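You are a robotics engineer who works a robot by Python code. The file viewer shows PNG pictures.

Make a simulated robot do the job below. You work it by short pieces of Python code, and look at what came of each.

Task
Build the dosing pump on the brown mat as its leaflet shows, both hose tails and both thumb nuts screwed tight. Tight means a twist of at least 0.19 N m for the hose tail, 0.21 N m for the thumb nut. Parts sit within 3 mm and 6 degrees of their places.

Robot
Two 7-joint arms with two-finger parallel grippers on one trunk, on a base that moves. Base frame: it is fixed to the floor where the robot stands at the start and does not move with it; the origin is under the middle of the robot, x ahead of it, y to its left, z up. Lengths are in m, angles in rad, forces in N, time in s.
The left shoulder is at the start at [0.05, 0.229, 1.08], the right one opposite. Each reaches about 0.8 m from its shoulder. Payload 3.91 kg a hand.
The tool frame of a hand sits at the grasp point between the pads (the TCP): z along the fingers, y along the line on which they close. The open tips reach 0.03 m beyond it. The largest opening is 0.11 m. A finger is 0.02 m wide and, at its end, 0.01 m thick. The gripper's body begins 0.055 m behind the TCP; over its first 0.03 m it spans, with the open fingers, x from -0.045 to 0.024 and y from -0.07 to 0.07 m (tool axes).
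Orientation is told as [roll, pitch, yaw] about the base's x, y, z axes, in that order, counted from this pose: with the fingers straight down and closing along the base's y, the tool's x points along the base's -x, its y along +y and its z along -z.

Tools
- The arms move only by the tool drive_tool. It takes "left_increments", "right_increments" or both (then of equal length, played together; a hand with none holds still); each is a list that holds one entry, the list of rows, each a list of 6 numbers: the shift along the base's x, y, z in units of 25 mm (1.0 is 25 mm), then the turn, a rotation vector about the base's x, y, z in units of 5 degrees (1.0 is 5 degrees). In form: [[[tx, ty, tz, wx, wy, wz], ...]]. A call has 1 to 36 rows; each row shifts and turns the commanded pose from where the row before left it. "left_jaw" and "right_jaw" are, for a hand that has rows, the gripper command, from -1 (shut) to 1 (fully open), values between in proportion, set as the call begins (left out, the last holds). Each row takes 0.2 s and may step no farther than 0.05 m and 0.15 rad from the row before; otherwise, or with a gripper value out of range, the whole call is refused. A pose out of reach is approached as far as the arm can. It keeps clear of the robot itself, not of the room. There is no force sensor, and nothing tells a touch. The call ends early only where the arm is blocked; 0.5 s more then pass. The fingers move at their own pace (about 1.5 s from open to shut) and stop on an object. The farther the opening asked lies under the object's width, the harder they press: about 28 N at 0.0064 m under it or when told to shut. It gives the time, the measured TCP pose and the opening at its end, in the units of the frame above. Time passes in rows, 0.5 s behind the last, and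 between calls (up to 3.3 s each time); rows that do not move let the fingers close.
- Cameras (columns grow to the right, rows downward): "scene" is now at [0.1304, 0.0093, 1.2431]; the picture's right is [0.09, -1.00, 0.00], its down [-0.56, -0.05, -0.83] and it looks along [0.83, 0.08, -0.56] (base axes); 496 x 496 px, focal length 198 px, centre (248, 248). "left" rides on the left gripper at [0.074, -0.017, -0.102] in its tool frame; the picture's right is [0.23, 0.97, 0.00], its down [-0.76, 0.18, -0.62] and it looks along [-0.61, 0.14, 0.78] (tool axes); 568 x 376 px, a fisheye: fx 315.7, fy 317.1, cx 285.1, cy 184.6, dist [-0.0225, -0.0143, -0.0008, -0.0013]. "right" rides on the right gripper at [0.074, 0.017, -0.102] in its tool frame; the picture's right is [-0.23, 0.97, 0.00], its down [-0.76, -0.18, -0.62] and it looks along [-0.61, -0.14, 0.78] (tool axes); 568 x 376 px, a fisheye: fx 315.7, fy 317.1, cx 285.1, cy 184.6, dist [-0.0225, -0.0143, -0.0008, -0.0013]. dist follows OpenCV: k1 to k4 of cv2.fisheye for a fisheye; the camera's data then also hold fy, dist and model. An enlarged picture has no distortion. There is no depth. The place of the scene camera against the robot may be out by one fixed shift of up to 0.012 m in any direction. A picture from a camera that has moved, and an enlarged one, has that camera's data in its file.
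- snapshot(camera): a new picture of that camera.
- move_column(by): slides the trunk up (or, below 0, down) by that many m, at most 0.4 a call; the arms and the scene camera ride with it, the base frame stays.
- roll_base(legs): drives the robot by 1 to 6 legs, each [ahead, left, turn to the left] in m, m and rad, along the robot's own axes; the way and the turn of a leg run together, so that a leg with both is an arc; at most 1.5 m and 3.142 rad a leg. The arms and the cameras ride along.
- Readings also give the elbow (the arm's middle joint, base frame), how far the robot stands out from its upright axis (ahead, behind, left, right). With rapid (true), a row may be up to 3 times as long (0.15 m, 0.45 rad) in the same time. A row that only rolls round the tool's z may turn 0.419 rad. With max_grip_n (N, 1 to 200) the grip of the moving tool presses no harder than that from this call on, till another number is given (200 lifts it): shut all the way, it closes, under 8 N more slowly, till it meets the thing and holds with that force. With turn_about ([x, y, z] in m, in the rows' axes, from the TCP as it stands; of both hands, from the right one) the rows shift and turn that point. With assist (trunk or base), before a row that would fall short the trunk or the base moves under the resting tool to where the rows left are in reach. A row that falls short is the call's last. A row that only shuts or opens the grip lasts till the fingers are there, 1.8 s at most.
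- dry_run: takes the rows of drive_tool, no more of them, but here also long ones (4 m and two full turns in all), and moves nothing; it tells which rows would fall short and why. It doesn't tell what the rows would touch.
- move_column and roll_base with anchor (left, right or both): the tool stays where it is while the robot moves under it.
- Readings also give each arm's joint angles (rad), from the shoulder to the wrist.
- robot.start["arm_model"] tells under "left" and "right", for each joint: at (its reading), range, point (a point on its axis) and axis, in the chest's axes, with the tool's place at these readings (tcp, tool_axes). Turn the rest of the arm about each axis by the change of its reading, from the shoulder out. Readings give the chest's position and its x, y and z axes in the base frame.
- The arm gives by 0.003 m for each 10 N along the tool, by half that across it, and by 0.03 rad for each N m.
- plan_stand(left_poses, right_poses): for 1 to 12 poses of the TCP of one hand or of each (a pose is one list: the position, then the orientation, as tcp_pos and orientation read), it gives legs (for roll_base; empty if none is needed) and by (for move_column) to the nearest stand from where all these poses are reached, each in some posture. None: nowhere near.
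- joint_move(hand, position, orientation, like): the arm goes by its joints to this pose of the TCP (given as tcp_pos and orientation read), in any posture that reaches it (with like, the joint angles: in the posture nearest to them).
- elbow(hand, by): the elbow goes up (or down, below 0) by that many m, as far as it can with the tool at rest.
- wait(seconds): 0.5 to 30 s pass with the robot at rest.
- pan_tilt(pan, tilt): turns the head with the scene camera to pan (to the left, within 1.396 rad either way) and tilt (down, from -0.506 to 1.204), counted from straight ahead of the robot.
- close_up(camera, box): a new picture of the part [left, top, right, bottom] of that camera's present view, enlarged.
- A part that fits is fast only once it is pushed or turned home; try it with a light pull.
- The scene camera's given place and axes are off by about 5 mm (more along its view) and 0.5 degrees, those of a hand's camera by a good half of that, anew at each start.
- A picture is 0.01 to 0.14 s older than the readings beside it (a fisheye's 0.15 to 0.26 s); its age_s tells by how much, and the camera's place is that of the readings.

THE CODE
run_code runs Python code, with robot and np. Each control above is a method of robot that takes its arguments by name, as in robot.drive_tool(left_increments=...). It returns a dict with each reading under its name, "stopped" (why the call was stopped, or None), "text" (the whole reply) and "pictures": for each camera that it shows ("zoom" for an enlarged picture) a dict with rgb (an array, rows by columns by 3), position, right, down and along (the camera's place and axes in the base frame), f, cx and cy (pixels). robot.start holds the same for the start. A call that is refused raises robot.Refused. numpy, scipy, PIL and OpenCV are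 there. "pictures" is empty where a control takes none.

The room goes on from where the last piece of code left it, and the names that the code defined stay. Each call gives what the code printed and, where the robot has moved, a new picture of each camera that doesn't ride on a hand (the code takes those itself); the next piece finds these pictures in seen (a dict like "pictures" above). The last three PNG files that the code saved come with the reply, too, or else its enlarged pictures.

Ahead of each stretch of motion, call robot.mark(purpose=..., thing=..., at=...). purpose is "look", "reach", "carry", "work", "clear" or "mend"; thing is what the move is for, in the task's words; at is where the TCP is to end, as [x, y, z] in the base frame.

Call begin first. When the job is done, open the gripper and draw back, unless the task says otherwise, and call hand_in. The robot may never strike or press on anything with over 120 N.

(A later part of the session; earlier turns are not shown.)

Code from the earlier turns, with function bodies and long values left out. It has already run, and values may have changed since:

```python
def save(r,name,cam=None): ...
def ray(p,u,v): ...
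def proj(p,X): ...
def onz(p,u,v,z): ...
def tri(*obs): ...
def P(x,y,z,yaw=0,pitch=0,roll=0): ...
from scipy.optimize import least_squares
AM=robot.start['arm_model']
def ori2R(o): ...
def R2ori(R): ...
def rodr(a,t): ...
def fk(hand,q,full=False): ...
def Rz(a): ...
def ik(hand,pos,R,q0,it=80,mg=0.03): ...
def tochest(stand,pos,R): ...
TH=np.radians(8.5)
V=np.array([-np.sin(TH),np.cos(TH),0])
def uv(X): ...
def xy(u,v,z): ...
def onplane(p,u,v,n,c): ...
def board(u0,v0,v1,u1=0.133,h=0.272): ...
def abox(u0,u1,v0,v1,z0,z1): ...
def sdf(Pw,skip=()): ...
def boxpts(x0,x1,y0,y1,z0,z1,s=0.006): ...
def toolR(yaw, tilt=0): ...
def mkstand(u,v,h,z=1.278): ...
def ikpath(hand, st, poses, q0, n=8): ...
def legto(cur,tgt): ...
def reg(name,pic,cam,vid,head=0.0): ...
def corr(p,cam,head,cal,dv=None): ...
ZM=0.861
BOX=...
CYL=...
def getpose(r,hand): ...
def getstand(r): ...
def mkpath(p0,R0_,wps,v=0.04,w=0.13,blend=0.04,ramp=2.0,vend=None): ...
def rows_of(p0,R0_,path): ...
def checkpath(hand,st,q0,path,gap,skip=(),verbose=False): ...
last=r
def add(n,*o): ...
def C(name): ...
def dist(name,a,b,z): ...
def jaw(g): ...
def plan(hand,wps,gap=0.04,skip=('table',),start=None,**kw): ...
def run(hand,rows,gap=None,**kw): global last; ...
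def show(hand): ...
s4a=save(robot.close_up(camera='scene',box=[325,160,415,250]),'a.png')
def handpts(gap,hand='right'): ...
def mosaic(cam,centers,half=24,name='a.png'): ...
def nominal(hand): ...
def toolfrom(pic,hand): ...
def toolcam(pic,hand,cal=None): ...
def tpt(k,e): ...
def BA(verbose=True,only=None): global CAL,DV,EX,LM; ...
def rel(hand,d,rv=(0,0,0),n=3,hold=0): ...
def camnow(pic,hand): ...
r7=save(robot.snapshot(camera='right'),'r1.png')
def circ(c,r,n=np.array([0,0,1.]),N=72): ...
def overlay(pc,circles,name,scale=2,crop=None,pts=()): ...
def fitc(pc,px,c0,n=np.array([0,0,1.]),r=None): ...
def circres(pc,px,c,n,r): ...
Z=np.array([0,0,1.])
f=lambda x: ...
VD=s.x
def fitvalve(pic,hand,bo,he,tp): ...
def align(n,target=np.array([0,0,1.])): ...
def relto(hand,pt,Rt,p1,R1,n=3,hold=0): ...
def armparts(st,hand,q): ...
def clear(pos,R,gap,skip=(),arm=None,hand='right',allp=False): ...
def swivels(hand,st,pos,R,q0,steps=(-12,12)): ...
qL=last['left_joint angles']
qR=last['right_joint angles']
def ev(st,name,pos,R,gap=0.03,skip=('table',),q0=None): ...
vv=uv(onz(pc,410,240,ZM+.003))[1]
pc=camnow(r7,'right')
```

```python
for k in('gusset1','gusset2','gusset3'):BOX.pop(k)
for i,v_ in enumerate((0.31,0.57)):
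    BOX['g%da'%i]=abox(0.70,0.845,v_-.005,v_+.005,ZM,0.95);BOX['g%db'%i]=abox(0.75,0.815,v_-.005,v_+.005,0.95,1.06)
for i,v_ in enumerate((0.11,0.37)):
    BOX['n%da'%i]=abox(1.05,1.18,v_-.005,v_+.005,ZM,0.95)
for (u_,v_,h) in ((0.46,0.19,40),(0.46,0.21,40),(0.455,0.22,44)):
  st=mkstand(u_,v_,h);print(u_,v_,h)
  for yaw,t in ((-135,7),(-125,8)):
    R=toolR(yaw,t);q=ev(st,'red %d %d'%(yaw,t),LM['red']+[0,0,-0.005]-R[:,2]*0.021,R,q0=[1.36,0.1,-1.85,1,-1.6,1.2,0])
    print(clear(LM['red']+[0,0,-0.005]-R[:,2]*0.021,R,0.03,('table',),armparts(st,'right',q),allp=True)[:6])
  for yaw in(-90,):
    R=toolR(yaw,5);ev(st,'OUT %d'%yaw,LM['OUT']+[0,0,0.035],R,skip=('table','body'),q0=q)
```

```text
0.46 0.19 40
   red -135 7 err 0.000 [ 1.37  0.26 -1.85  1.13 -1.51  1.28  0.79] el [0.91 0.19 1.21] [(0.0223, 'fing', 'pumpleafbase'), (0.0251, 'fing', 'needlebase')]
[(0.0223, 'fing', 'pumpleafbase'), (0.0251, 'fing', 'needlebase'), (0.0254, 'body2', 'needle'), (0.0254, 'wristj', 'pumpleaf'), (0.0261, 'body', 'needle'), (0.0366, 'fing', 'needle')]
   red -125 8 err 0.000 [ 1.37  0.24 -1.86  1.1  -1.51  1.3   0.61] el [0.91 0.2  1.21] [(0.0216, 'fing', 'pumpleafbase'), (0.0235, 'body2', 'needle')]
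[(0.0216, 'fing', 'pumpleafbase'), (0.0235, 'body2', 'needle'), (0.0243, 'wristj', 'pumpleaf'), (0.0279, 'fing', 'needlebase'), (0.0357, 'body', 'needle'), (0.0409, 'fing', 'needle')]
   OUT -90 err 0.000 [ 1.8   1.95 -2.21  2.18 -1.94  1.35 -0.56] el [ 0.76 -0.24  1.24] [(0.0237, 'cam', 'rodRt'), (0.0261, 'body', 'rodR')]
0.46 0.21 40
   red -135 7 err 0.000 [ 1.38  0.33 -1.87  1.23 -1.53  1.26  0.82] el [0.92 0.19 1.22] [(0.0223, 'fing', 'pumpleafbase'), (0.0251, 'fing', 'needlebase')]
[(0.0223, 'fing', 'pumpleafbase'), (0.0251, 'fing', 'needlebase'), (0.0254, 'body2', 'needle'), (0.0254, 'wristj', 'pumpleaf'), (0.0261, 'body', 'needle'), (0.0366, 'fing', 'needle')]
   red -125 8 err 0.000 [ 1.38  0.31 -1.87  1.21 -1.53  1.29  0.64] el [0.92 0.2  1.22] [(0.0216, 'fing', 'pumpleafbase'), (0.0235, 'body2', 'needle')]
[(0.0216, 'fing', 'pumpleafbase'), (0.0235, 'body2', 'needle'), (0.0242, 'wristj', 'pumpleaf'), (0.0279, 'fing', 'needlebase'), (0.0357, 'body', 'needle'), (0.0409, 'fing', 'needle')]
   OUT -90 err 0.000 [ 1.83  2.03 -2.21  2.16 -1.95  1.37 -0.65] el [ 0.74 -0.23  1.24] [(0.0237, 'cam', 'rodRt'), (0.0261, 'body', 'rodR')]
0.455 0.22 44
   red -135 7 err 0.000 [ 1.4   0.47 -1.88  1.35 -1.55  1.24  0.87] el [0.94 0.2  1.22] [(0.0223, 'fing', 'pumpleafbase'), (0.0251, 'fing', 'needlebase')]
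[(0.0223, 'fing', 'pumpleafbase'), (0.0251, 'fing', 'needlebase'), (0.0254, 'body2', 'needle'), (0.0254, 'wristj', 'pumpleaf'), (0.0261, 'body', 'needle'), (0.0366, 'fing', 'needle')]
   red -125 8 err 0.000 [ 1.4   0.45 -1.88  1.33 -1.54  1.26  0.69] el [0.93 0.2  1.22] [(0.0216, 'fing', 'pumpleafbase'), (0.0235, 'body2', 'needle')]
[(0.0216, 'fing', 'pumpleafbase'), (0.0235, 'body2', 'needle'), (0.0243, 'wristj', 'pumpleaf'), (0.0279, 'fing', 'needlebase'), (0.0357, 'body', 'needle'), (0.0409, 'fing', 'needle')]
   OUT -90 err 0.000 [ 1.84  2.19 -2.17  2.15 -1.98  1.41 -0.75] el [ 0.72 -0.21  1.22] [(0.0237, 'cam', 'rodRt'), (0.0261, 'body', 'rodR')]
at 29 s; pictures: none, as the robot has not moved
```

```python
p0,Rr=getpose(last,'right')
rows=plan('right',[(p0+[0,0,0.075],Rr,0.035),(xy(0.97,0.20,1.19),toolR(-15,0))],gap=0.03,skip=('table','body','green'))
run('right',rows)
stA2=mkstand(0.46,0.20,39);leg=legto(getstand(last)[:3],stA2);print(leg)
robot.mark(purpose='reach',thing='red valve',at=[float(a) for a in LM['red']+[0,0,0.017]])
last=robot.roll_base(legs=[leg]);show('right');print(uv(np.array(last['chest position'])),np.degrees(getstand(last)[2]-TH))
r11=save(robot.snapshot(camera='right'),'r1.png')
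```

```text
rows 13 ik err 0.0001 q [ 1.86  0.45 -1.68  1.41 -1.32  1.63 -1.45] [(0.0224, 0, ('body', 'rodLt')), (0.0259, 0, ('body', 'rodL')), (0.0283, 0, ('fing', 'rodL')), (0.0308, 2, ('fing', 'rodLt')), (0.0474, 0, ('collar', 'rodLt'))]
dry: every row is in reach
t 31.6 stopped None uvz [0.9705 0.2003 1.191 ] rpy(table) [ -0.2   0.2 -15.1] gap 0.0304 q [1.85, 0.452, -1.67, 1.401, -1.325, 1.637, -1.445] elbow [ 0.9096 -0.09    1.3561] chestz 1.2785
[0.0786813367849518, 0.11621728316474655, 0.1912504523238301]
t 34.7 stopped stopped in leg 1: the robot was blocked (the scanner: something stands in the base's way); the commanded pose is now the measured one uvz [0.9672 0.246  1.19  ] rpy(table) [ -0.1   0.2 -12.8] gap 0.0304 q [1.85, 0.454, -1.67, 1.403, -1.325, 1.637, -1.447] elbow [ 0.9195 -0.0492  1.358 ] chestz 1.2792
[0.4607 0.086  1.2792] 30.158913468908885
at 35 s; pictures: scene, r1.png
```

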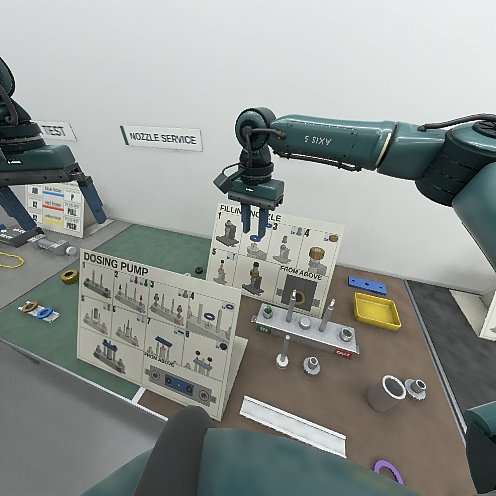

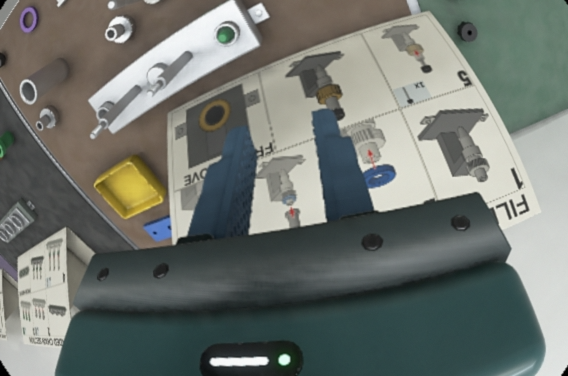

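```python
print(last['text'])
st=mkstand(0.43,0.23,42)
R=toolR(-135,8);q=ev(st,'red',LM['red']+[0,0,-0.005]-R[:,2]*0.021,R,q0=[1.36,0.1,-1.85,1,-1.6,1.2,0])
print(clear(LM['red']+[0,0,-0.005]-R[:,2]*0.021,R,0.03,('table',),armparts(st,'right',q),allp=True)[:9])
ev(st,'OUT',LM['OUT']+[0,0,0.035],toolR(-90,5),skip=('table','body'),q0=q)
pr=LM['red']+[0,0,-0.005]-R[:,2]*0.021
cur=getstand(last)
for name,poses in (('red',[[*pr,*R2ori(R)]]),('red+nut',[[*pr,*R2ori(R)],[*(LM['nut2']+[0,0,0.017]),*R2ori(toolR(-90))]])):
    r=robot.plan_stand(right_poses=[[float(a) for a in p_] for p_ in poses]);print(name,r['text'])
    if r.get('legs'):
        d=Rz(cur[2])@np.array([r['legs'][0][0],r['legs'][0][1],0]);print(uv(d+[cur[0],cur[1],0]))
save(robot.close_up(camera='scene',box=[0,300,196,496]),'a.png');
```

```text
t: 34.7
left_tcp_pos: [0.6886, 0.6695, 1.2603]
left_orientation: [0.0, -0.001, 0.675]
left_finger_gap: 0.1102
left_joint angles: [1.892, 0.721, -1.518, 1.386, -1.375, 1.873, -2.44]
left_elbow: [0.4057, 0.6566, 1.3587]
right_tcp_pos: [0.9202, 0.3863, 1.19]
right_orientation: [-0.001, 0.003, -0.075]
right_finger_gap: 0.0304
right_joint angles: [1.85, 0.454, -1.67, 1.403, -1.325, 1.637, -1.447]
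right_elbow: [0.9167, 0.0873, 1.358]
trunk travel left (down, up): [-0.499, 0.004]
robot x, y, heading: [0.4439, 0.1564, 0.675]
stands out: [0.573, 0.295, 0.482, 0.412]
chest position: [0.4429, 0.1531, 1.2792]
chest axes: [[0.7809, 0.6247, 0.0], [-0.6247, 0.7809, 0.0], [0.0, 0.0, 1.0]]
head pan, tilt: [-0.201, 0.649]
stopped in leg 1: the robot was blocked (the scanner: something stands in the base's way); the commanded pose is now the measured one
   red err 0.000 [ 1.39  0.44 -1.87  1.25 -1.51  1.27  0.75] el [0.91 0.2  1.22] [(0.0224, 'fing', 'pumpleafbase'), (0.025, 'fing', 'needlebase')]
[(0.0224, 'fing', 'pumpleafbase'), (0.025, 'fing', 'needlebase'), (0.026, 'body2', 'needle'), (0.0274, 'body', 'needle'), (0.028, 'wristj', 'pumpleaf'), (0.037, 'fing', 'needle'), (0.044, 'fore', 'pumpleaf'), (0.0492, 'elbowj', 'pumpleaf'), (0.0507, 'collar', 'needle')]
   OUT err 0.000 [ 1.81  2.07 -2.15  2.05 -1.91  1.36 -0.77] el [ 0.71 -0.2   1.24] [(0.0237, 'cam', 'rodRt'), (0.0261, 'body', 'rodR')]
red legs: [[0.075, 0.225, 0.0]]
by: -0.1
[0.4125 0.3182 0.    ]
red+nut legs: [[0.225, 0.45, 0.0]]
by: -0.1
[0.4291 0.5881 0.    ]
at 35 s; pictures: scene, a.png
```

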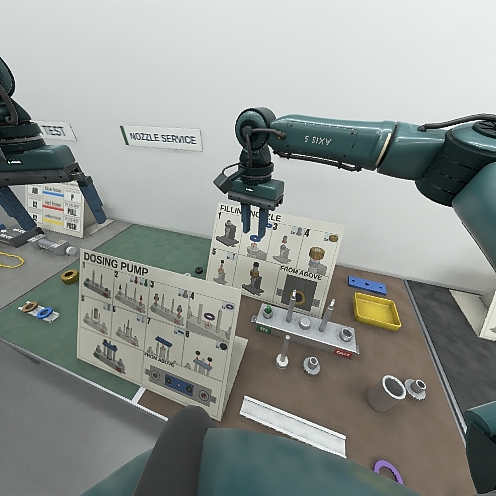

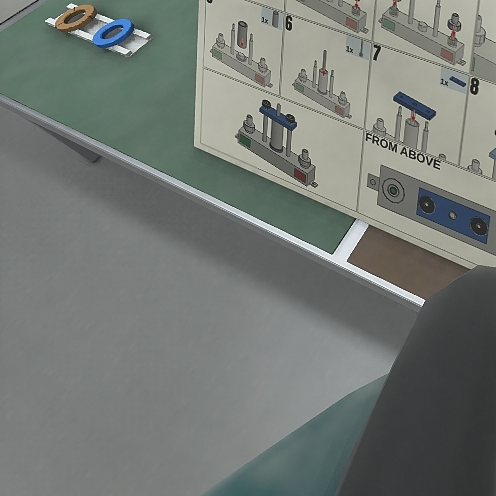

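```python
cur=getstand(last);mid=mkstand(0.437,0.11,30.5);stA2=mkstand(0.425,0.24,42)
legs=[legto(cur[:3],mid),legto(mid[:3],stA2)];print(legs)
last=robot.roll_base(legs=legs);show('right');print(uv(np.array(last['chest position'])),np.degrees(getstand(last)[2]-TH))
r11=save(robot.snapshot(camera='right'),'r1.png')
```

```text
[[-0.00828313288404941, 0.03270543569106588, 0.005953083001745907], [0.06730583964723402, 0.11212162345483719, 0.20071286397934796]]
t 37.2 stopped None uvz [0.888  0.5016 1.1907] rpy(table) [-0.1  0.2 -1. ] gap 0.0304 q [1.85, 0.454, -1.67, 1.403, -1.325, 1.635, -1.447] elbow [0.9027 0.2028 1.3569] chestz 1.2786
[0.4268 0.2408 1.2786] 42.01869411505623
at 37 s; pictures: scene, r1.png
```

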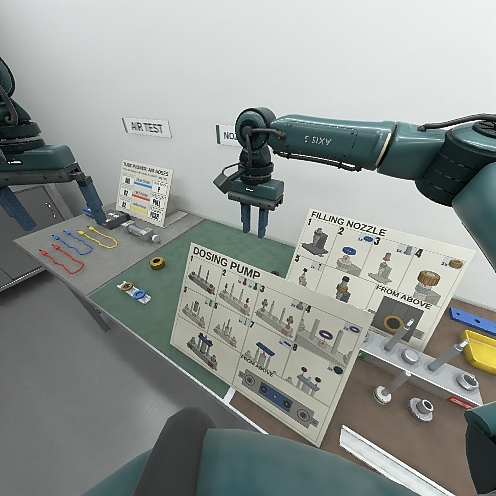

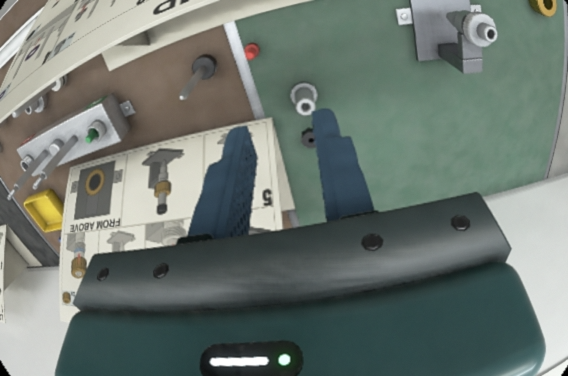

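```python
r11a=save(robot.close_up(camera='right',box=[170,5,330,165]),'a.png')
Rr_=toolR(-135,8);pr=LM['red']+[0,0,-0.005]-Rr_[:,2]*0.021
wps=[(xy(0.93,0.48,1.17),toolR(-110,6)),(pr+xy(0.015,0.012,0.14),Rr_,0.035),(pr+xy(0.002,0.002,0.026),Rr_,0.03)]
rows=plan('right',wps,gap=0.03)
```

```text
rows 24 ik err 0.0001 q [ 1.53  0.46 -2.02  1.32 -1.37  1.21  0.75] [(0.0281, 23, ('wristj', 'pumpleaf')), (0.0308, 23, ('body2', 'needle')), (0.0314, 23, ('body', 'needle')), (0.0365, 23, ('fing', 'needlebase')), (0.0396, 23, ('fing', 'needle'))]
dry: every row is in reach
at 37 s; pictures: scene, a.png
```

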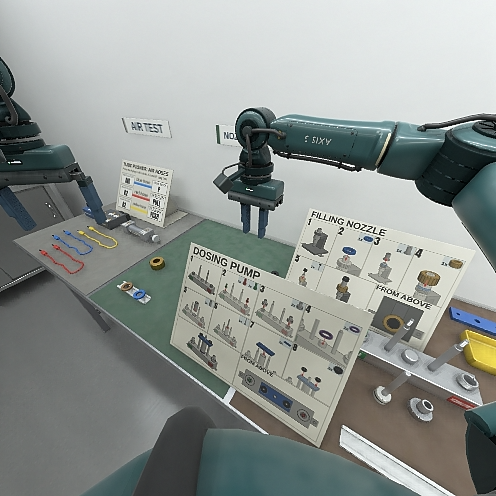

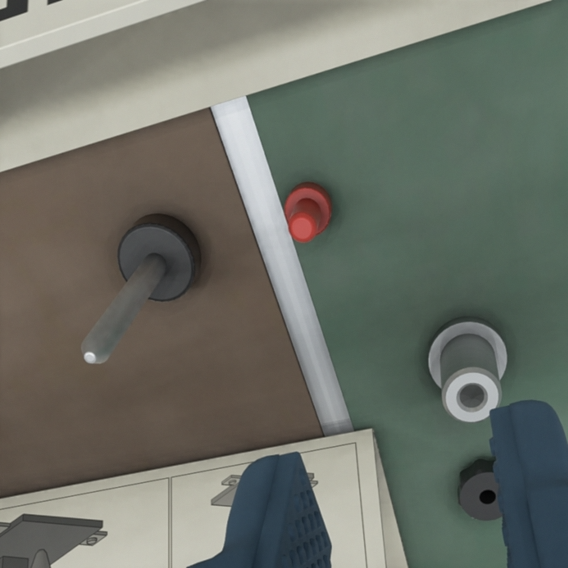

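```python
pc=camnow(r11a,'right')
print(uv(onz(pc,302,227,0.897)),uv(onz(pc,90,357,0.985)),uv(onz(pc,471,396,0.91)),uv(onz(pc,487,497,0.8805)),uv(onz(pc,372,429,ZM+.003)))
rows=plan('right',wps[:1]+[(pr+xy(0.010,0.008,0.09),Rr_,0.035)],gap=0.03)
run('right',rows)
r12=save(robot.snapshot(camera='right'),'r1.png')
save(robot.close_up(camera='scene',box=[210,170,350,310]),'a.png');
```

```text
[0.9047 0.4514 0.897 ] [0.9076 0.3803 0.985 ] [0.9892 0.5046 0.91  ] [1.0598 0.4999 0.8805] [1.0154 0.4493 0.864 ]
rows 22 ik err 0.0002 q [ 1.64  0.48 -1.98  1.35 -1.32  1.32  0.74] [(0.0416, 18, ('body', 'pumpleaf')), (0.0481, 21, ('fing', 'needle')), (0.0555, 19, ('body2', 'pumpleaf')), (0.0601, 21, ('collar', 'pumpleaf')), (0.0621, 5, ('fing', 'pumpleaf'))]
dry: every row is in reach
t 42.0 stopped None uvz [0.9167 0.4614 1.0011] rpy(table) [   0.1   -8.2 -135.1] gap 0.0304 q [1.618, 0.489, -1.957, 1.346, -1.342, 1.332, 0.747] elbow [0.9141 0.1953 1.2896] chestz 1.2826
at 42 s; pictures: scene, r1.png, a.png
```

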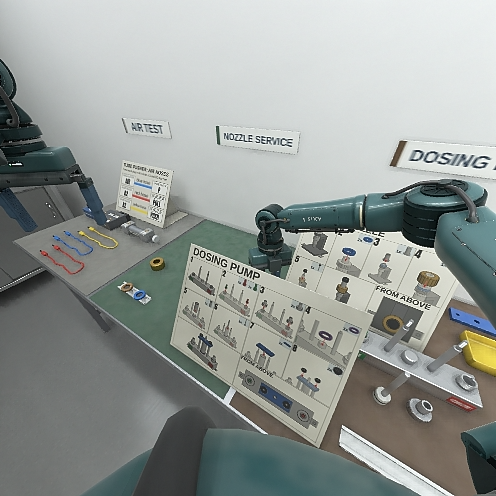

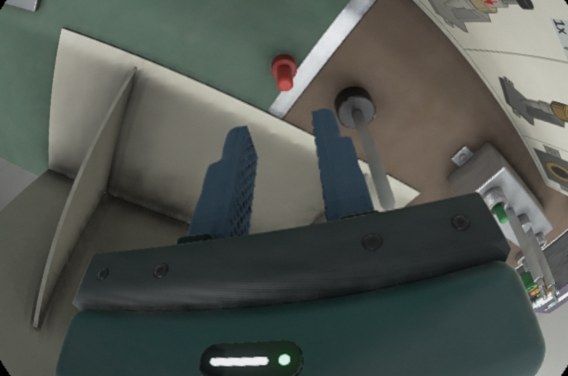

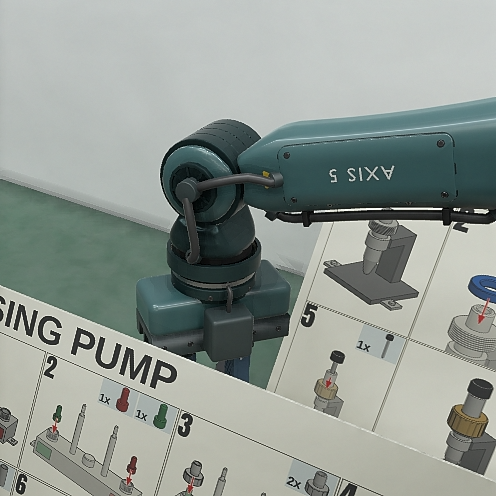

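```python
st4=mkstand(0.4588,0.0599,28,1.2769);ap=armparts(st4,'right',[1.642,0.918,-1.798,0.963,-1.243,1.276,-0.833])['wristj'][0];wr=ap[2];a6=(ap[4]-ap[2])/0.035
pc4=corr(s4a,'scene',.637,CAL)
print([(L,proj(pc4,wr+a6*L).round()*2) for L in(-0.075,-0.06,-0.045,0,0.045,0.06,0.075)])
rows=plan('right',[(pr+xy(0.002,0.002,0.024),Rr_,0.03)],gap=0.03)
```

```text
[(-0.075, array([946., 258.])), (-0.06, array([900., 250.])), (-0.045, array([854., 242.])), (0, array([710., 218.])), (0.045, array([558., 192.])), (0.06, array([506., 184.])), (0.075, array([452., 174.]))]
rows 5 ik err 0.0000 q [ 1.5   0.46 -2.    1.3  -1.4   1.22  0.75] [(0.0279, 4, ('wristj', 'pumpleaf')), (0.0299, 4, ('body2', 'needle')), (0.0309, 4, ('body', 'needle')), (0.0352, 4, ('fing', 'needlebase')), (0.0396, 4, ('fing', 'needle'))]
dry: every row is in reach
at 42 s; pictures: scene
```

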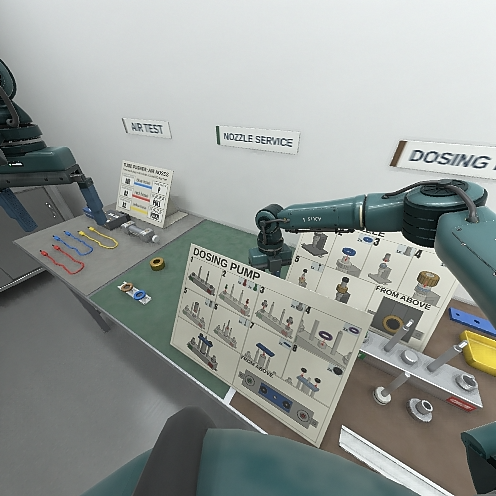

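```python
def armparts(st,hand,q):
    p,Rt_,pts,ax=fk(hand,q,True);Q=Rz(st[2]);o=np.array([st[0],st[1],st[3]])
    sh,el,wr=[Q@pts[i]+o for i in (1,3,5)];a6=Q@ax[5];a4=Q@ax[3]
    t=np.linspace(0,1,14)[:,None];s=np.linspace(-1,1,5)[:,None]
    return {'fore':(el+(wr-el)*t[:-2],0.05),'upper':(sh+(el-sh)*t,0.06),'wristj':(wr+a6*s*0.02,0.035),'elbowj':(el+a4*s*0.03,0.06)}
armw=armparts
Rr_=toolR(-135,0);pr=LM['red']+[0,0,0.017]
rows=plan('right',[(pr+[0,0,0.022],Rr_,0.025)],gap=0.03)
run('right',rows)
r13a=save(robot.close_up(camera='right',box=[215,60,365,210]),'a.png')
```

```text
rows 5 ik err 0.0002 q [ 1.54  0.53 -2.04  1.48 -1.55  1.09  0.9 ] [(0.017, 4, ('body', 'needle')), (0.0237, 4, ('body2', 'needle')), (0.025, 4, ('wristj', 'pumpleaf')), (0.0326, 4, ('fing', 'needlebase')), (0.0343, 4, ('fing', 'needle'))]
dry: every row is in reach
t 43.4 stopped None uvz [0.9063 0.4529 0.9354] rpy(table) [  -0.2   -0.1 -135.2] gap 0.0304 q [1.557, 0.522, -2.051, 1.475, -1.531, 1.082, 0.895] elbow [0.9134 0.1887 1.2632] chestz 1.279
at 43 s; pictures: scene, a.png
```

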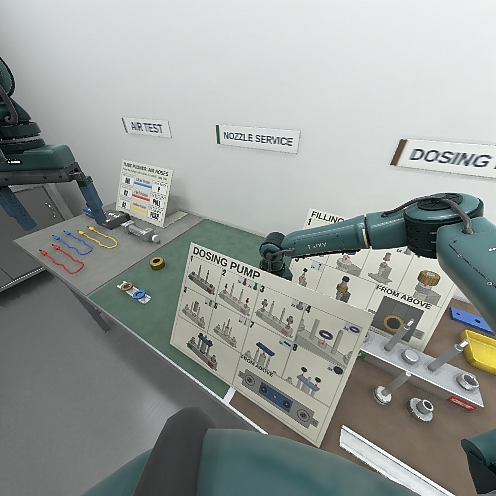

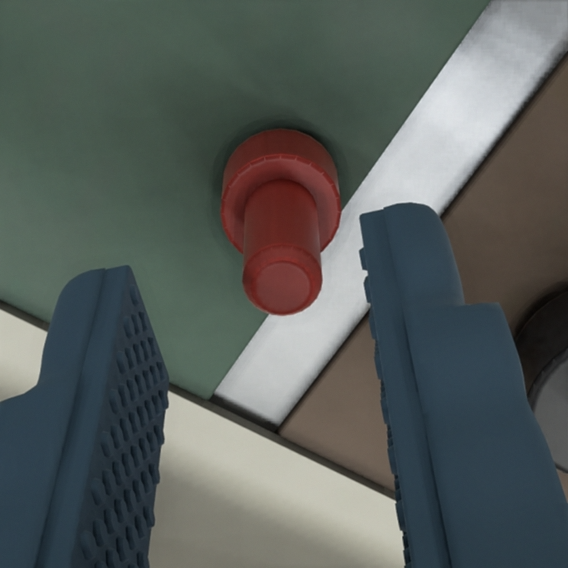

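```python
pc=camnow(r13a,'right');pt,Rt=toolfrom(r13a,'right')
X=onz(pc,283,286,0.897);gt=Rt.T@(X-pt);print(uv(X),gt)
bo=[(235,150),(255,134),(280,129),(305,134),(328,152)];he=[(221,205),(232,175),(255,159),(282,155),(310,163),(333,185),(341,212)]
f=lambda x:np.r_[circres(pc,bo,onz(pc,283,286,x[0])-Z*VD[0],Z,VD[2]),circres(pc,he,onz(pc,283,286,x[0])-Z*VD[1],Z,VD[2])]
s=least_squares(f,[0.897]);print(s.x,s.fun)
d=Rt@(gt-np.array([0.0,0,0.0172]));print(uv(d))
run('right',rel('right',d,n=3))
r14a=save(robot.close_up(camera='right',box=[225,70,345,190]),'a.png')
run('right',[[0]*6],gap=0)
r15a=save(robot.close_up(camera='right',box=[225,70,345,190]),'b.png')
```

```text
[0.9071 0.4493 0.897 ] [-0.0022  0.0029  0.0386]
[0.8958] [ 0.0002  0.0002 -0.     -0.      0.0001  0.0003  0.0004  0.     -0.0003
 -0.0005 -0.0003  0.0002]
[ 0.0004 -0.0036 -0.0214]
t 44.4 stopped None uvz [0.9066 0.4494 0.9147] rpy(table) [  -0.2   -0.1 -135.2] gap 0.0304 q [1.515, 0.513, -2.061, 1.449, -1.553, 1.049, 0.894] elbow [0.9174 0.1868 1.255 ] chestz 1.279
t 45.2 stopped None uvz [0.9064 0.4493 0.9145] rpy(table) [  -0.1    0.2 -135.1] gap 0.0104 q [1.517, 0.517, -2.065, 1.456, -1.562, 1.045, 0.899] elbow [0.915  0.1893 1.2571] chestz 1.279
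at 45 s; pictures: scene, a.png, b.png
```

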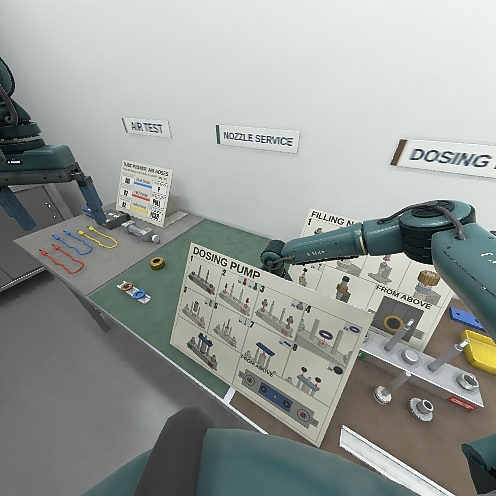

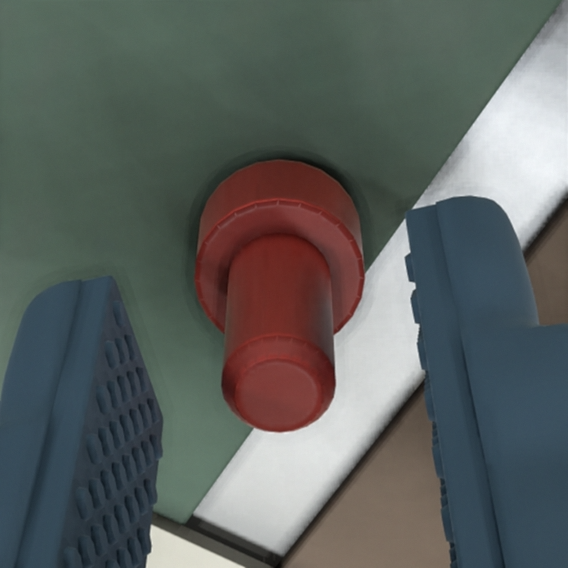

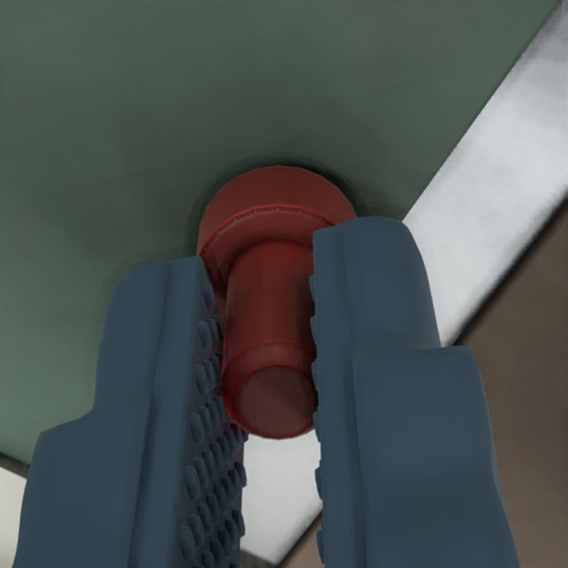

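```python
pc=camnow(r15a,'right');pt,Rt=toolfrom(r15a,'right')
gtop,gup=fitvalve(r15a,'right',[(205,212),(230,180),(275,166),(320,178),(350,205)],[(200,256),(215,228),(245,211),(278,206),(305,210),(332,224)],(273,399))
q0=[1.5,0.6,-1.8,1.4,-1.5,1.3,-0.6]
for (u_,v_,h) in ((0.43,0.10,10),(0.42,0.12,10),(0.43,0.14,5),(0.41,0.10,18)):
    st=mkstand(u_,v_,h);print(u_,v_,h)
    for yaw in (-35,-145): ev(st,'IN %d'%yaw,LM['IN']+[0,0,0.02],toolR(yaw),0.046,skip=('table','body','green'),q0=q0)
    for yaw in (-35,-145): ev(st,'OUT %d'%yaw,LM['OUT']+[0,0,0.02],toolR(yaw),0.046,skip=('table','body'),q0=q0)
    ev(st,'ring',LM['ring']+[0,0,0.024],toolR(-90),0.07,q0=q0);ev(st,'nut1',LM['nut1']+[0,0,0.017],toolR(-90),0.05,q0=q0)
    ev(st,'piston high',LM['spig']+[0,0,0.12],toolR(-90),0.05,q0=q0)
```

```text
top [-0.002  -0.0011  0.0185] tilt deg [-0.5622 -0.8729] res 1.9346393524335024
0.43 0.1 10
   IN -35 err 0.000 [ 1.42  0.1  -1.82  1.16 -1.6   1.26 -1.28] el [ 0.82 -0.08  1.23] [(0.0054, 'body', 'rodL'), (0.0079, 'body', 'rodLt')]
   IN -145 err 0.000 [ 1.44  0.1  -1.87  1.16 -1.56  1.24  0.64] el [ 0.82 -0.07  1.23] [(0.0039, 'body', 'rodL'), (0.0064, 'body', 'rodLt')]
   OUT -35 err 0.000 [ 1.45  0.74 -1.86  1.64 -1.69  1.21 -1.42] el [ 0.79 -0.27  1.24] [(0.0039, 'body', 'rodR'), (0.0064, 'body', 'rodRt')]
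   OUT -145 err 0.000 [ 1.48  0.74 -1.9   1.64 -1.67  1.19  0.5 ] el [ 0.79 -0.27  1.25] [(0.0045, 'body', 'rodR'), (0.007, 'body', 'rodRt')]
   ring err 0.045 [ 0.14  1.14 -0.92  2.39 -2.42  1.44 -0.28] el [ 0.6  -0.38  1.14] [(0.0471, 'body', 'cyl'), (0.0501, 'fing', 'cyl')]
   nut1 err 0.028 [ 0.75  1.63 -1.65  2.33 -2.25  0.93 -0.47] el [ 0.57 -0.42  1.28] [(0.0858, 'cam', 'cyl'), (0.0973, 'body', 'cyl')]
   piston high err 0.000 [ 1.62  0.48 -1.79  1.57 -1.52  1.38 -0.32] el [ 0.82 -0.19  1.29] [(0.0362, 'fing', 'rodL'), (0.0374, 'fing', 'rodR')]
0.42 0.12 10
   IN -35 err 0.000 [ 1.42  0.16 -1.82  1.18 -1.61  1.26 -1.31] el [ 0.81 -0.07  1.23] [(0.0054, 'body', 'rodL'), (0.0079, 'body', 'rodLt')]
   IN -145 err 0.000 [ 1.45  0.15 -1.87  1.18 -1.57  1.23  0.61] el [ 0.82 -0.07  1.23] [(0.0039, 'body', 'rodL'), (0.0064, 'body', 'rodLt')]
   OUT -35 err 0.000 [ 1.45  0.78 -1.86  1.61 -1.68  1.21 -1.49] el [ 0.77 -0.26  1.25] [(0.0039, 'body', 'rodR'), (0.0064, 'body', 'rodRt')]
   OUT -145 err 0.000 [ 1.48  0.77 -1.9   1.61 -1.66  1.19  0.43] el [ 0.77 -0.26  1.25] [(0.0045, 'body', 'rodR'), (0.007, 'body', 'rodRt')]
   ring err 0.043 [ 0.21  1.23 -0.98  2.37 -2.36  1.34 -0.3 ] el [ 0.59 -0.37  1.16] [(0.0471, 'body', 'cyl'), (0.0501, 'fing', 'cyl')]
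   nut1 err 0.010 [ 1.4   1.7  -2.23  2.28 -2.18  0.96 -0.62] el [ 0.54 -0.41  1.27] [(0.0858, 'cam', 'cyl'), (0.0973, 'body', 'cyl')]
   piston high err 0.000 [ 1.62  0.53 -1.79  1.56 -1.52  1.38 -0.37] el [ 0.81 -0.19  1.29] [(0.0362, 'fing', 'rodL'), (0.0374, 'fing', 'rodR')]
0.43 0.14 5
   IN -35 err 0.000 [ 1.42  0.1  -1.83  1.18 -1.61  1.26 -1.34] el [ 0.81 -0.07  1.23] [(0.0054, 'body', 'rodL'), (0.0079, 'body', 'rodLt')]
   IN -145 err 0.000 [ 1.44  0.09 -1.87  1.18 -1.57  1.24  0.58] el [ 0.81 -0.07  1.23] [(0.0039, 'body', 'rodL'), (0.0064, 'body', 'rodLt')]
   OUT -35 err 0.000 [ 1.45  0.71 -1.85  1.58 -1.67  1.21 -1.54] el [ 0.76 -0.25  1.24] [(0.0039, 'body', 'rodR'), (0.0064, 'body', 'rodRt')]
   OUT -145 err 0.000 [ 1.48  0.7  -1.89  1.58 -1.65  1.19  0.38] el [ 0.76 -0.25  1.25] [(0.0045, 'body', 'rodR'), (0.007, 'body', 'rodRt')]
   ring err 0.042 [ 0.27  1.22 -1.02  2.34 -2.34  1.35 -0.39] el [ 0.57 -0.36  1.16] [(0.0471, 'body', 'cyl'), (0.0501, 'fing', 'cyl')]
   nut1 err 0.000 [ 1.48  1.64 -2.27  2.24 -2.12  0.97 -0.71] el [ 0.52 -0.39  1.27] [(0.0858, 'cam', 'cyl'), (0.0973, 'body', 'cyl')]
   piston high err 0.000 [ 1.62  0.47 -1.78  1.54 -1.52  1.38 -0.41] el [ 0.79 -0.18  1.29] [(0.0362, 'fing', 'rodL'), (0.0374, 'fing', 'rodR')]
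0.41 0.1 18
   IN -35 err 0.000 [ 1.43  0.3  -1.83  1.26 -1.61  1.25 -1.23] el [ 0.83 -0.08  1.23] [(0.0054, 'body', 'rodL'), (0.0079, 'body', 'rodLt')]
   IN -145 err 0.000 [ 1.46  0.29 -1.87  1.26 -1.57  1.22  0.69] el [ 0.84 -0.08  1.24] [(0.0039, 'body', 'rodL'), (0.0064, 'body', 'rodLt')]
   OUT -35 err 0.000 [ 1.46  0.93 -1.88  1.69 -1.69  1.19 -1.42] el [ 0.79 -0.27  1.25] [(0.0039, 'body', 'rodR'), (0.0064, 'body', 'rodRt')]
   OUT -145 err 0.000 [ 1.49  0.92 -1.91  1.69 -1.68  1.17  0.5 ] el [ 0.79 -0.26  1.25] [(0.0045, 'body', 'rodR'), (0.007, 'body', 'rodRt')]
   ring err 0.067 [-0.44  1.03 -0.3   2.42 -2.47  1.5  -0.42] el [ 0.56 -0.37  1.12] [(0.0471, 'body', 'cyl'), (0.0501, 'fing', 'cyl')]
   nut1 err 0.037 [ 0.43  1.77 -1.46  2.33 -2.29  0.76 -0.35] el [ 0.61 -0.4   1.32] [(0.0858, 'cam', 'cyl'), (0.0973, 'body', 'cyl')]
   piston high err 0.000 [ 1.63  0.68 -1.8   1.64 -1.54  1.38 -0.3 ] el [ 0.83 -0.19  1.29] [(0.0362, 'fing', 'rodL'), (0.0374, 'fing', 'rodR')]
at 45 s; pictures: none, as the robot has not moved
```

```python
stB=mkstand(0.385,0.13,8)
pout=LM['OUT']+[0,0,0.036]
robot.mark(purpose='carry',thing='red valve to the OUT port',at=[float(a) for a in pout])
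p0,Rr=getpose(last,'right')
wps=[(p0+xy(0.004,0.004,0.09),Rr,0.03),(xy(0.935,0.44,1.13),toolR(-90,0))]
rows=plan('right',wps,gap=0.011)
# where the hand goes as the base rolls
cur=getstand(last);pc_,Rc_=tochest(cur,*wps[-1]);q=ikpath('right',cur,wps,last['right_joint angles'])[-1][0]
leg=legto(cur[:3],stB);print(leg)
for f in np.linspace(0,1,9):
    dh=leg[2]*f;s=1 if abs(dh)<1e-6 else np.sin(dh/2)/(dh/2)
    d=Rz(cur[2]+dh/2)@np.array([leg[0],leg[1],0])*f*s;st=(cur[0]+d[0],cur[1]+d[1],cur[2]+dh,cur[3])
    pw=Rz(st[2])@pc_+[st[0],st[1],st[3]];Rw=Rz(st[2])@Rc_
    pl,Rl=fk('left',last['left_joint angles']);pl=Rz(st[2])@pl+[st[0],st[1],st[3]]
    print(uv(np.array([st[0],st[1],0]))[:2],uv(pw),clear(pw,Rw,0.011,(),armparts(st,'right',q))[:2],'valve',round(min(d[0] for d in sdf(np.array([pw-[0,0,0.055]])).values()),3),'left',uv(pl).round(2))
```

```text
rows 12 ik err 0.0001 q [ 1.87  0.66 -1.88  1.55 -1.33  1.46  0.  ] [(0.0156, 0, ('body', 'needle')), (0.0198, 0, ('body2', 'needle')), (0.0269, 0, ('wristj', 'pumpleaf')), (0.0293, 4, ('body', 'pumpleaf')), (0.0299, 0, ('fing', 'needlebase'))]
dry: every row is in reach
Traceback (most recent call last):
  File "code58", line 8, in <module>
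    cur=getstand(last);pc_,Rc_=tochest(cur,*wps[-1]);q=ikpath('right',cur,wps,last['right_joint angles'])[-1][0]
                                                       ~~~~~~^^^^^^^^^^^^^^^^^^^^^^^^^^^^^^^^^^^^^^^^^^^^
  File "code14", line 4, in ikpath
    for pos,R in poses:
        ^^^^^
ValueError: too many values to unpack (expected 2)
at 45 s; pictures: scene
```

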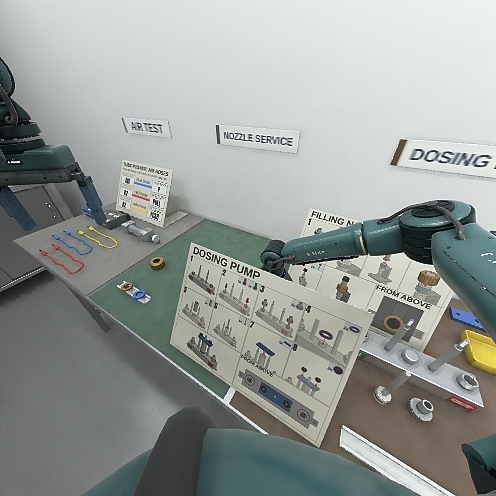

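```python
def rollcheck(hand,pose,q,tgt,gap,drop=0.055):
    cur=getstand(last);pc_,Rc_=tochest(cur,*pose);leg=legto(cur[:3],tgt);oh='left' if hand=='right' else 'right'
    for f in np.linspace(0,1,9):
        dh=leg[2]*f;s=1 if abs(dh)<1e-6 else np.sin(dh/2)/(dh/2)
        d=Rz(cur[2]+dh/2)@np.array([leg[0],leg[1],0])*f*s;st=(cur[0]+d[0],cur[1]+d[1],cur[2]+dh,cur[3])
        pw=Rz(st[2])@pc_+[st[0],st[1],st[3]];Rw=Rz(st[2])@Rc_
        pl,Rl=fk(oh,last[oh+'_joint angles']);pl=Rz(st[2])@pl+[st[0],st[1],st[3]]
        print(uv(np.array([st[0],st[1],0]))[:2],uv(pw),clear(pw,Rw,gap,(),armparts(st,hand,q),hand)[:2],'load',round(min(d[0] for d in sdf(np.array([pw-[0,0,drop]])).values()),3),oh,uv(pl).round(2))
    return leg
wps=[(p0+xy(0.004,0.004,0.09),Rr,0.03),(xy(0.935,0.44,1.13),toolR(-56,0))]
q=ikpath('right',cur,[w[:2] for w in wps],last['right_joint angles'])[-1][0]
leg=rollcheck('right',wps[-1],q,stB,0.011)
rows=plan('right',wps,gap=0.011)
```

```text
[0.4253 0.242 ] [0.935 0.44  1.13 ] [(0.0799, 'body', 'pumpleaf'), (0.0844, 'fing', 'pumpleaf')] load 0.105 left [0.64 0.77 1.26]
[0.424  0.2269] [0.947  0.3866 1.13  ] [(0.0874, 'body', 'pumpleaf'), (0.0961, 'fing', 'pumpleaf')] load 0.094 left [0.68 0.74 1.26]
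[0.4216 0.212 ] [0.955  0.3325 1.13  ] [(0.0929, 'body', 'pumpleaf'), (0.104, 'fing', 'pumpleaf')] load 0.107 left [0.71 0.7  1.26]
[0.4181 0.1974] [0.9589 0.2779 1.13  ] [(0.0958, 'body', 'pumpleaf'), (0.108, 'fing', 'pumpleaf')] load 0.14 left [0.74 0.67 1.26]
[0.4135 0.183 ] [0.9588 0.2232 1.13  ] [(0.096, 'body', 'pumpleaf'), (0.0998, 'fing', 'rodLt')] load 0.102 left [0.77 0.63 1.26]
[0.4079 0.169 ] [0.9547 0.1687 1.13  ] [(0.0661, 'fing', 'rodLt'), (0.0929, 'fing', 'rodL')] load 0.057 left [0.8  0.58 1.26]
[0.4012 0.1554] [0.9465 0.1146 1.13  ] [(0.061, 'fing', 'rodLt'), (0.0877, 'fing', 'rodRt')] load 0.04 left [0.82 0.54 1.26]
[0.3936 0.1424] [0.9343 0.0612 1.13  ] [(0.0621, 'fing', 'rodRt'), (0.0796, 'fing', 'rodLt')] load 0.043 left [0.84 0.5  1.26]
[0.385 0.13 ] [0.9182 0.009  1.13  ] [(0.0621, 'fing', 'rodRt'), (0.0904, 'fing', 'rodR')] load 0.045 left [0.86 0.45 1.26]
rows 16 ik err 0.0002 q [ 1.85  0.66 -1.85  1.55 -1.35  1.47 -0.59] [(0.0157, 0, ('body', 'needle')), (0.0198, 0, ('body2', 'needle')), (0.0268, 0, ('wristj', 'pumpleaf')), (0.0283, 4, ('body', 'pumpleaf')), (0.0301, 0, ('fing', 'needlebase'))]
dry: every row is in reach
at 45 s; pictures: scene
```

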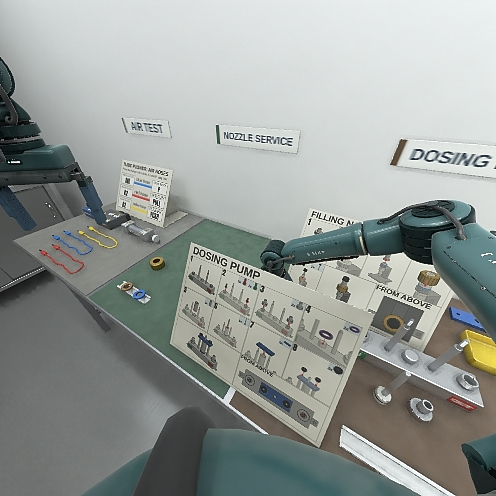

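```python
run('right',rows)
last=robot.roll_base(legs=[leg]);show('right');print(uv(np.array(last['chest position'])),np.degrees(getstand(last)[2]-TH))
if last['stopped'] is None:
    Ro=toolR(-90,0);gbot=gtop-gup*VD[0];po=LM['OUT']+[0,0,0.010]-Ro@gbot
    rows=plan('right',[(po+[0,0,0.09],Ro),(po,Ro,0.03)],gap=0.011,skip=('table','body'))
    run('right',rows)
    r16a=save(robot.close_up(camera='right',box=[225,70,345,190]),'a.png')
    s16=robot.snapshot(camera='scene')['pictures']['scene'];HB=getstand(last)[2]
    c=proj(corr(s16,'scene',HB,CAL),LM['OUT']);print(c)
    s16a=save(robot.close_up(camera='scene',box=[int(c[0]-50),int(c[1]-55),int(c[0]+33),int(c[1]+28)]),'b.png')
```

```text
t 48.8 stopped None uvz [0.9343 0.4392 1.1294] rpy(table) [  0.    0.2 -55.9] gap 0.0104 q [1.855, 0.663, -1.85, 1.548, -1.342, 1.473, -0.588] elbow [0.9183 0.1387 1.3418] chestz 1.2773
t 51.2 stopped None uvz [0.9181 0.0083 1.1289] rpy(table) [ -0.1  -0.1 -90. ] gap 0.0104 q [1.855, 0.658, -1.852, 1.548, -1.344, 1.477, -0.585] elbow [ 0.7369 -0.2276  1.343 ] chestz 1.2773
[0.3865 0.1286 1.2773] 7.9144359372696895
rows 7 ik err 0.0001 q [ 1.62  0.68 -1.95  1.47 -1.5   1.22 -0.66] [(0.0321, 6, ('body', 'rodRt')), (0.0421, 5, ('fing', 'rodR')), (0.0422, 2, ('fing', 'rodRt')), (0.046, 6, ('body', 'rodR')), (0.0517, 6, ('cam', 'rodRt'))]
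dry: every row is in reach
t 52.8 stopped None uvz [ 0.9322 -0.025   0.9915] rpy(table) [ -0.1  -0.1 -90. ] gap 0.0104 q [1.602, 0.682, -1.927, 1.466, -1.51, 1.241, -0.661] elbow [ 0.7417 -0.2349  1.2769] chestz 1.2773
[287.2062 289.6288]
at 53 s; pictures: scene, a.png, b.png
```

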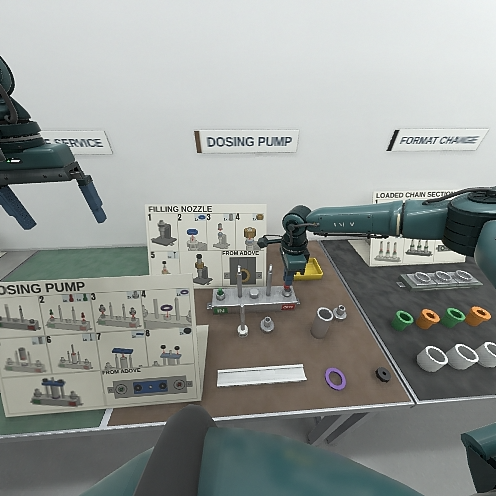

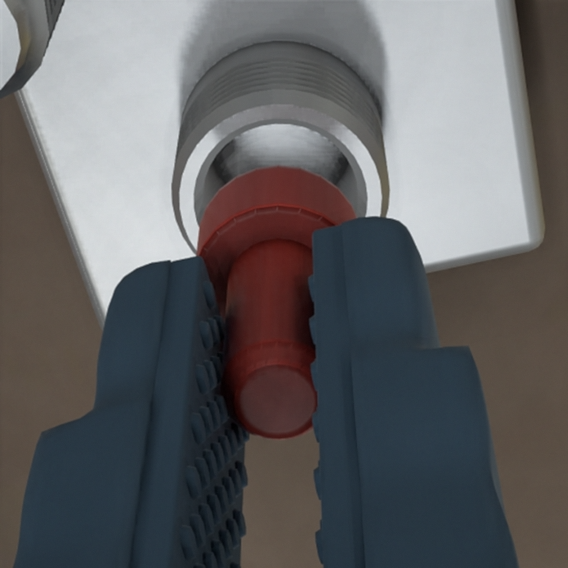

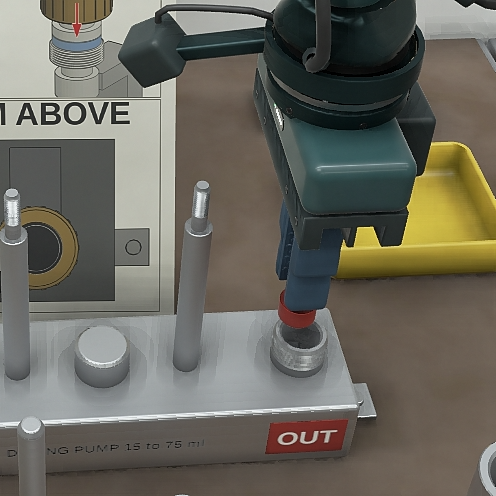

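```python
pc=camnow(r16a,'right');pt,Rt=toolfrom(r16a,'right');print('tool',uv(pt))
rim=[(180,200),(187,165),(210,130),(245,109),(280,103),(315,109),(350,130),(373,165),(381,205),(187,235)]
for z in (0.924,0.926,0.928):
    c2=fitc(pc,rim,LM['OUT']*[1,1,0]+[0,0,z]);print(uv(c2[0]),c2[1:])
c2=fitc(pc,rim,LM['OUT']*[1,1,0]+[0,0,0.9255])
vb=pt+Rt@gbot;n=Rt@gup;print('valve bottom',uv(vb),n)
overlay(pc,[(c2[0],c2[1]),(vb,VD[2],n),(vb+n*(VD[0]-VD[1]),VD[2],n)],'a.png',scale=3,crop=(140,30,440,300))
ps=corr(s16a,'scene',HB,CAL)
overlay(ps,[(c2[0],c2[1]),(vb,VD[2],n)],'b.png',scale=8,crop=(255,270,345,385))
```

```text
tool [ 0.9327 -0.0252  0.9919]
[ 0.9321 -0.0281  0.924 ] (np.float64(0.013304162774479902), 0.00017843611493185106)
[ 0.9323 -0.0271  0.926 ] (np.float64(0.01315036185490403), 0.0001763735699822147)
[ 0.9325 -0.0262  0.928 ] (np.float64(0.01299656007367547), 0.000174310854974314)
valve bottom [ 0.9322 -0.027   0.9373] [-0.014  -0.0077  0.9999]
at 53 s; pictures: a.png, b.png
```

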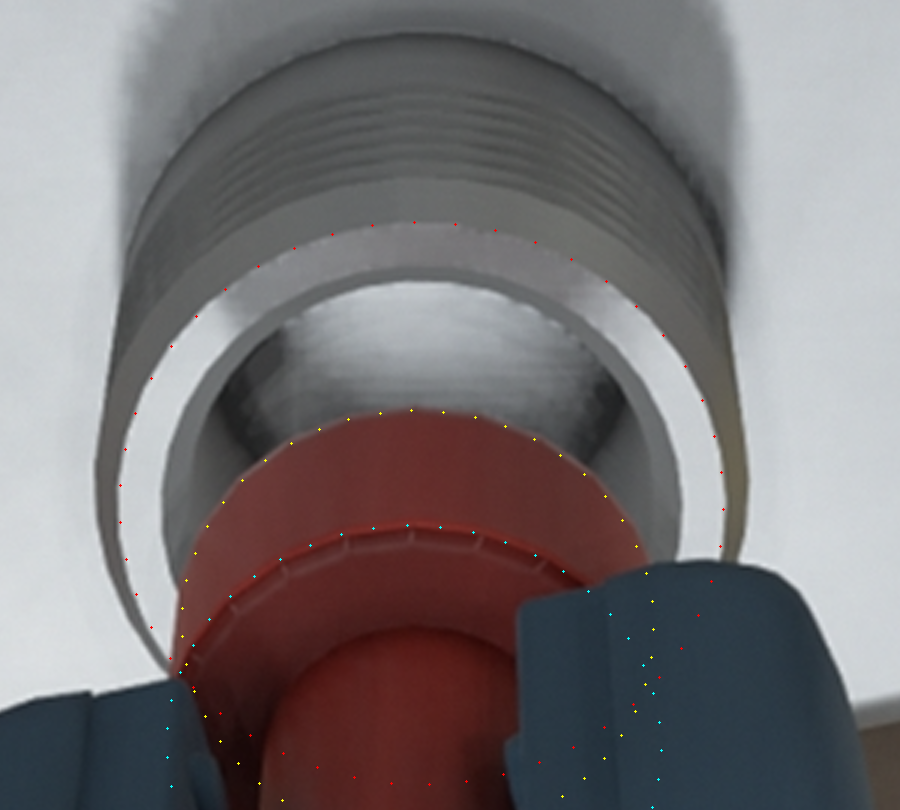

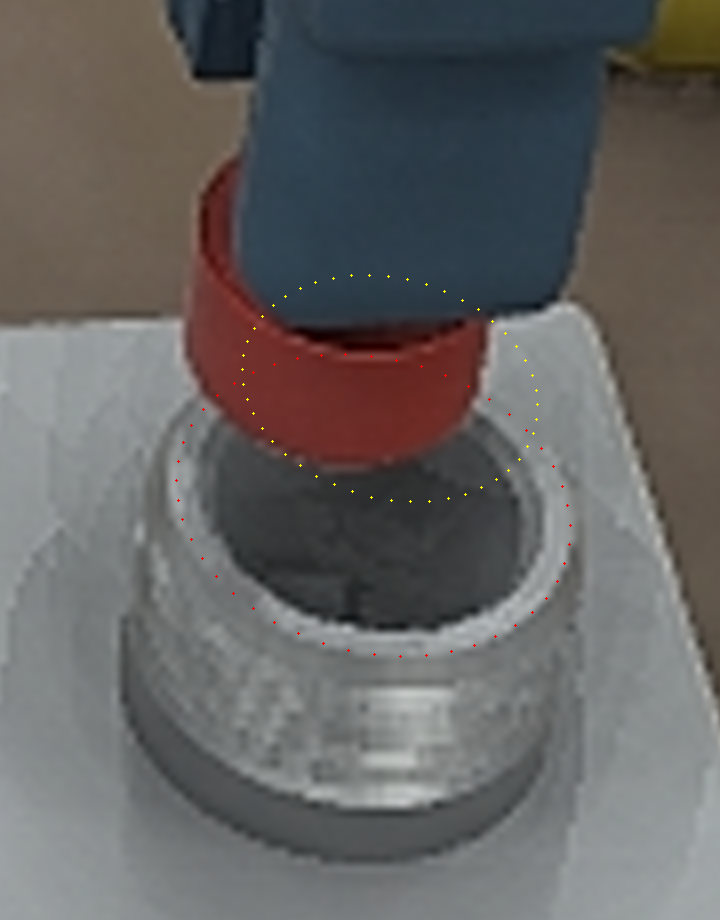

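```python
def px8(x,y,x0=255,y0=270,s=8): return (x0+(x+0.5)/s-0.5,y0+(y+0.5)/s-0.5)
cp=fitc(ps,[px8(*a) for a in [(170,480),(190,560),(260,625),(330,650),(400,657),(470,645),(540,605),(570,540),(555,465),(185,425)]],c2[0]);print('port scene',uv(cp[0]),cp[1:])
cv_=fitc(ps,[px8(*a) for a in [(184,335),(200,385),(250,435),(300,460),(350,467),(410,457),(460,425),(483,375)]],vb);print('valve scene',uv(cv_[0]),cv_[1:])
A_=tri((pc,*proj(pc,c2[0])),(ps,*proj(ps,cp[0])));B_=tri((pc,*proj(pc,vb)),(ps,*proj(ps,cv_[0])))
print(uv(A_[0]),A_[1],uv(B_[0]),B_[1],'rel',uv(B_[0]-A_[0]),'valve in tool',Rt.T@(B_[0]-pt))
tips=[pt+Rt@np.array([sx*0.01,sy*(0.0059+t_),0.0312]) for sx in(-1,1) for sy in(-1,1) for t_ in(0,0.01)]
overlay(ps,[(c2[0],c2[1]),(B_[0],VD[2],n)],'b.png',scale=7,crop=(255,250,345,385),pts=tips)
```

```text
port scene [ 0.9323 -0.0271  0.9255] (np.float64(0.013488752510476085), 0.0003545035761652691)
valve scene [ 0.9353 -0.0239  0.9373] (np.float64(0.00988874210804648), 0.00015455461971334433)
[ 0.9322 -0.0272  0.9256] [0.0001, 0.0001] [ 0.9325 -0.0238  0.9412] [0.0012, 0.0012] rel [0.0003 0.0033 0.0156] valve in tool [ 0.0016 -0.0002  0.0507]
at 53 s; pictures: b.png
```

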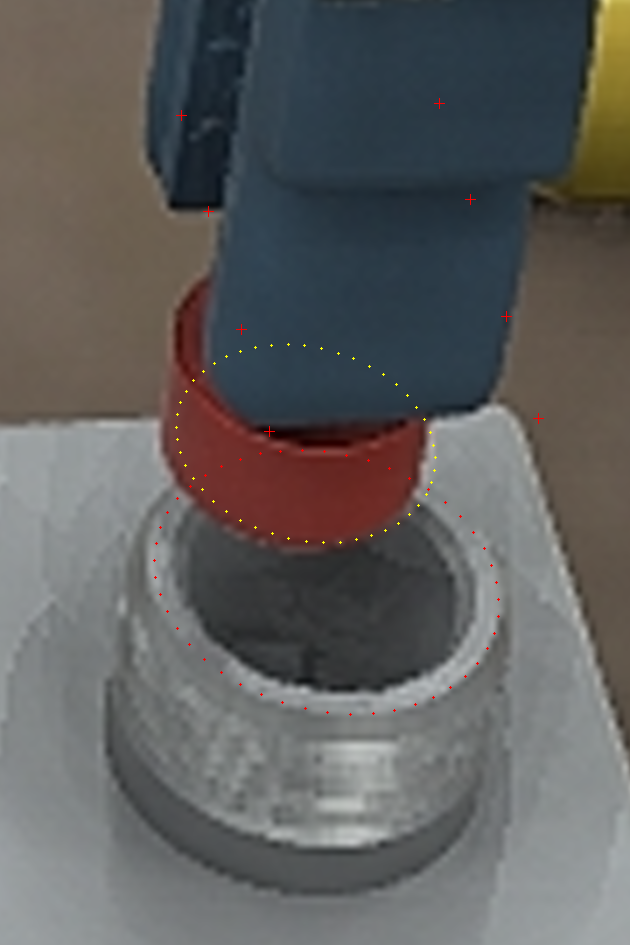

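```python
print(r16a['age_s'],s16a['age_s'])
r=robot.close_up(camera='right',box=[225,70,345,190]);print(r.get('t'),r['text']);r17a=save(r,'a.png')
s17a=save(robot.close_up(camera='scene',box=[int(c[0]-50),int(c[1]-55),int(c[0]+33),int(c[1]+28)]),'b.png')
print(r17a['position'],r16a['position'],r17a['age_s'])
```

```text
0.222 0.019
None 4.45 times; it has an f, cx and cy of its own
[0.9322 0.1888 1.0942] [0.9322 0.1888 1.0942] 0.222
at 53 s; pictures: a.png, b.png
```

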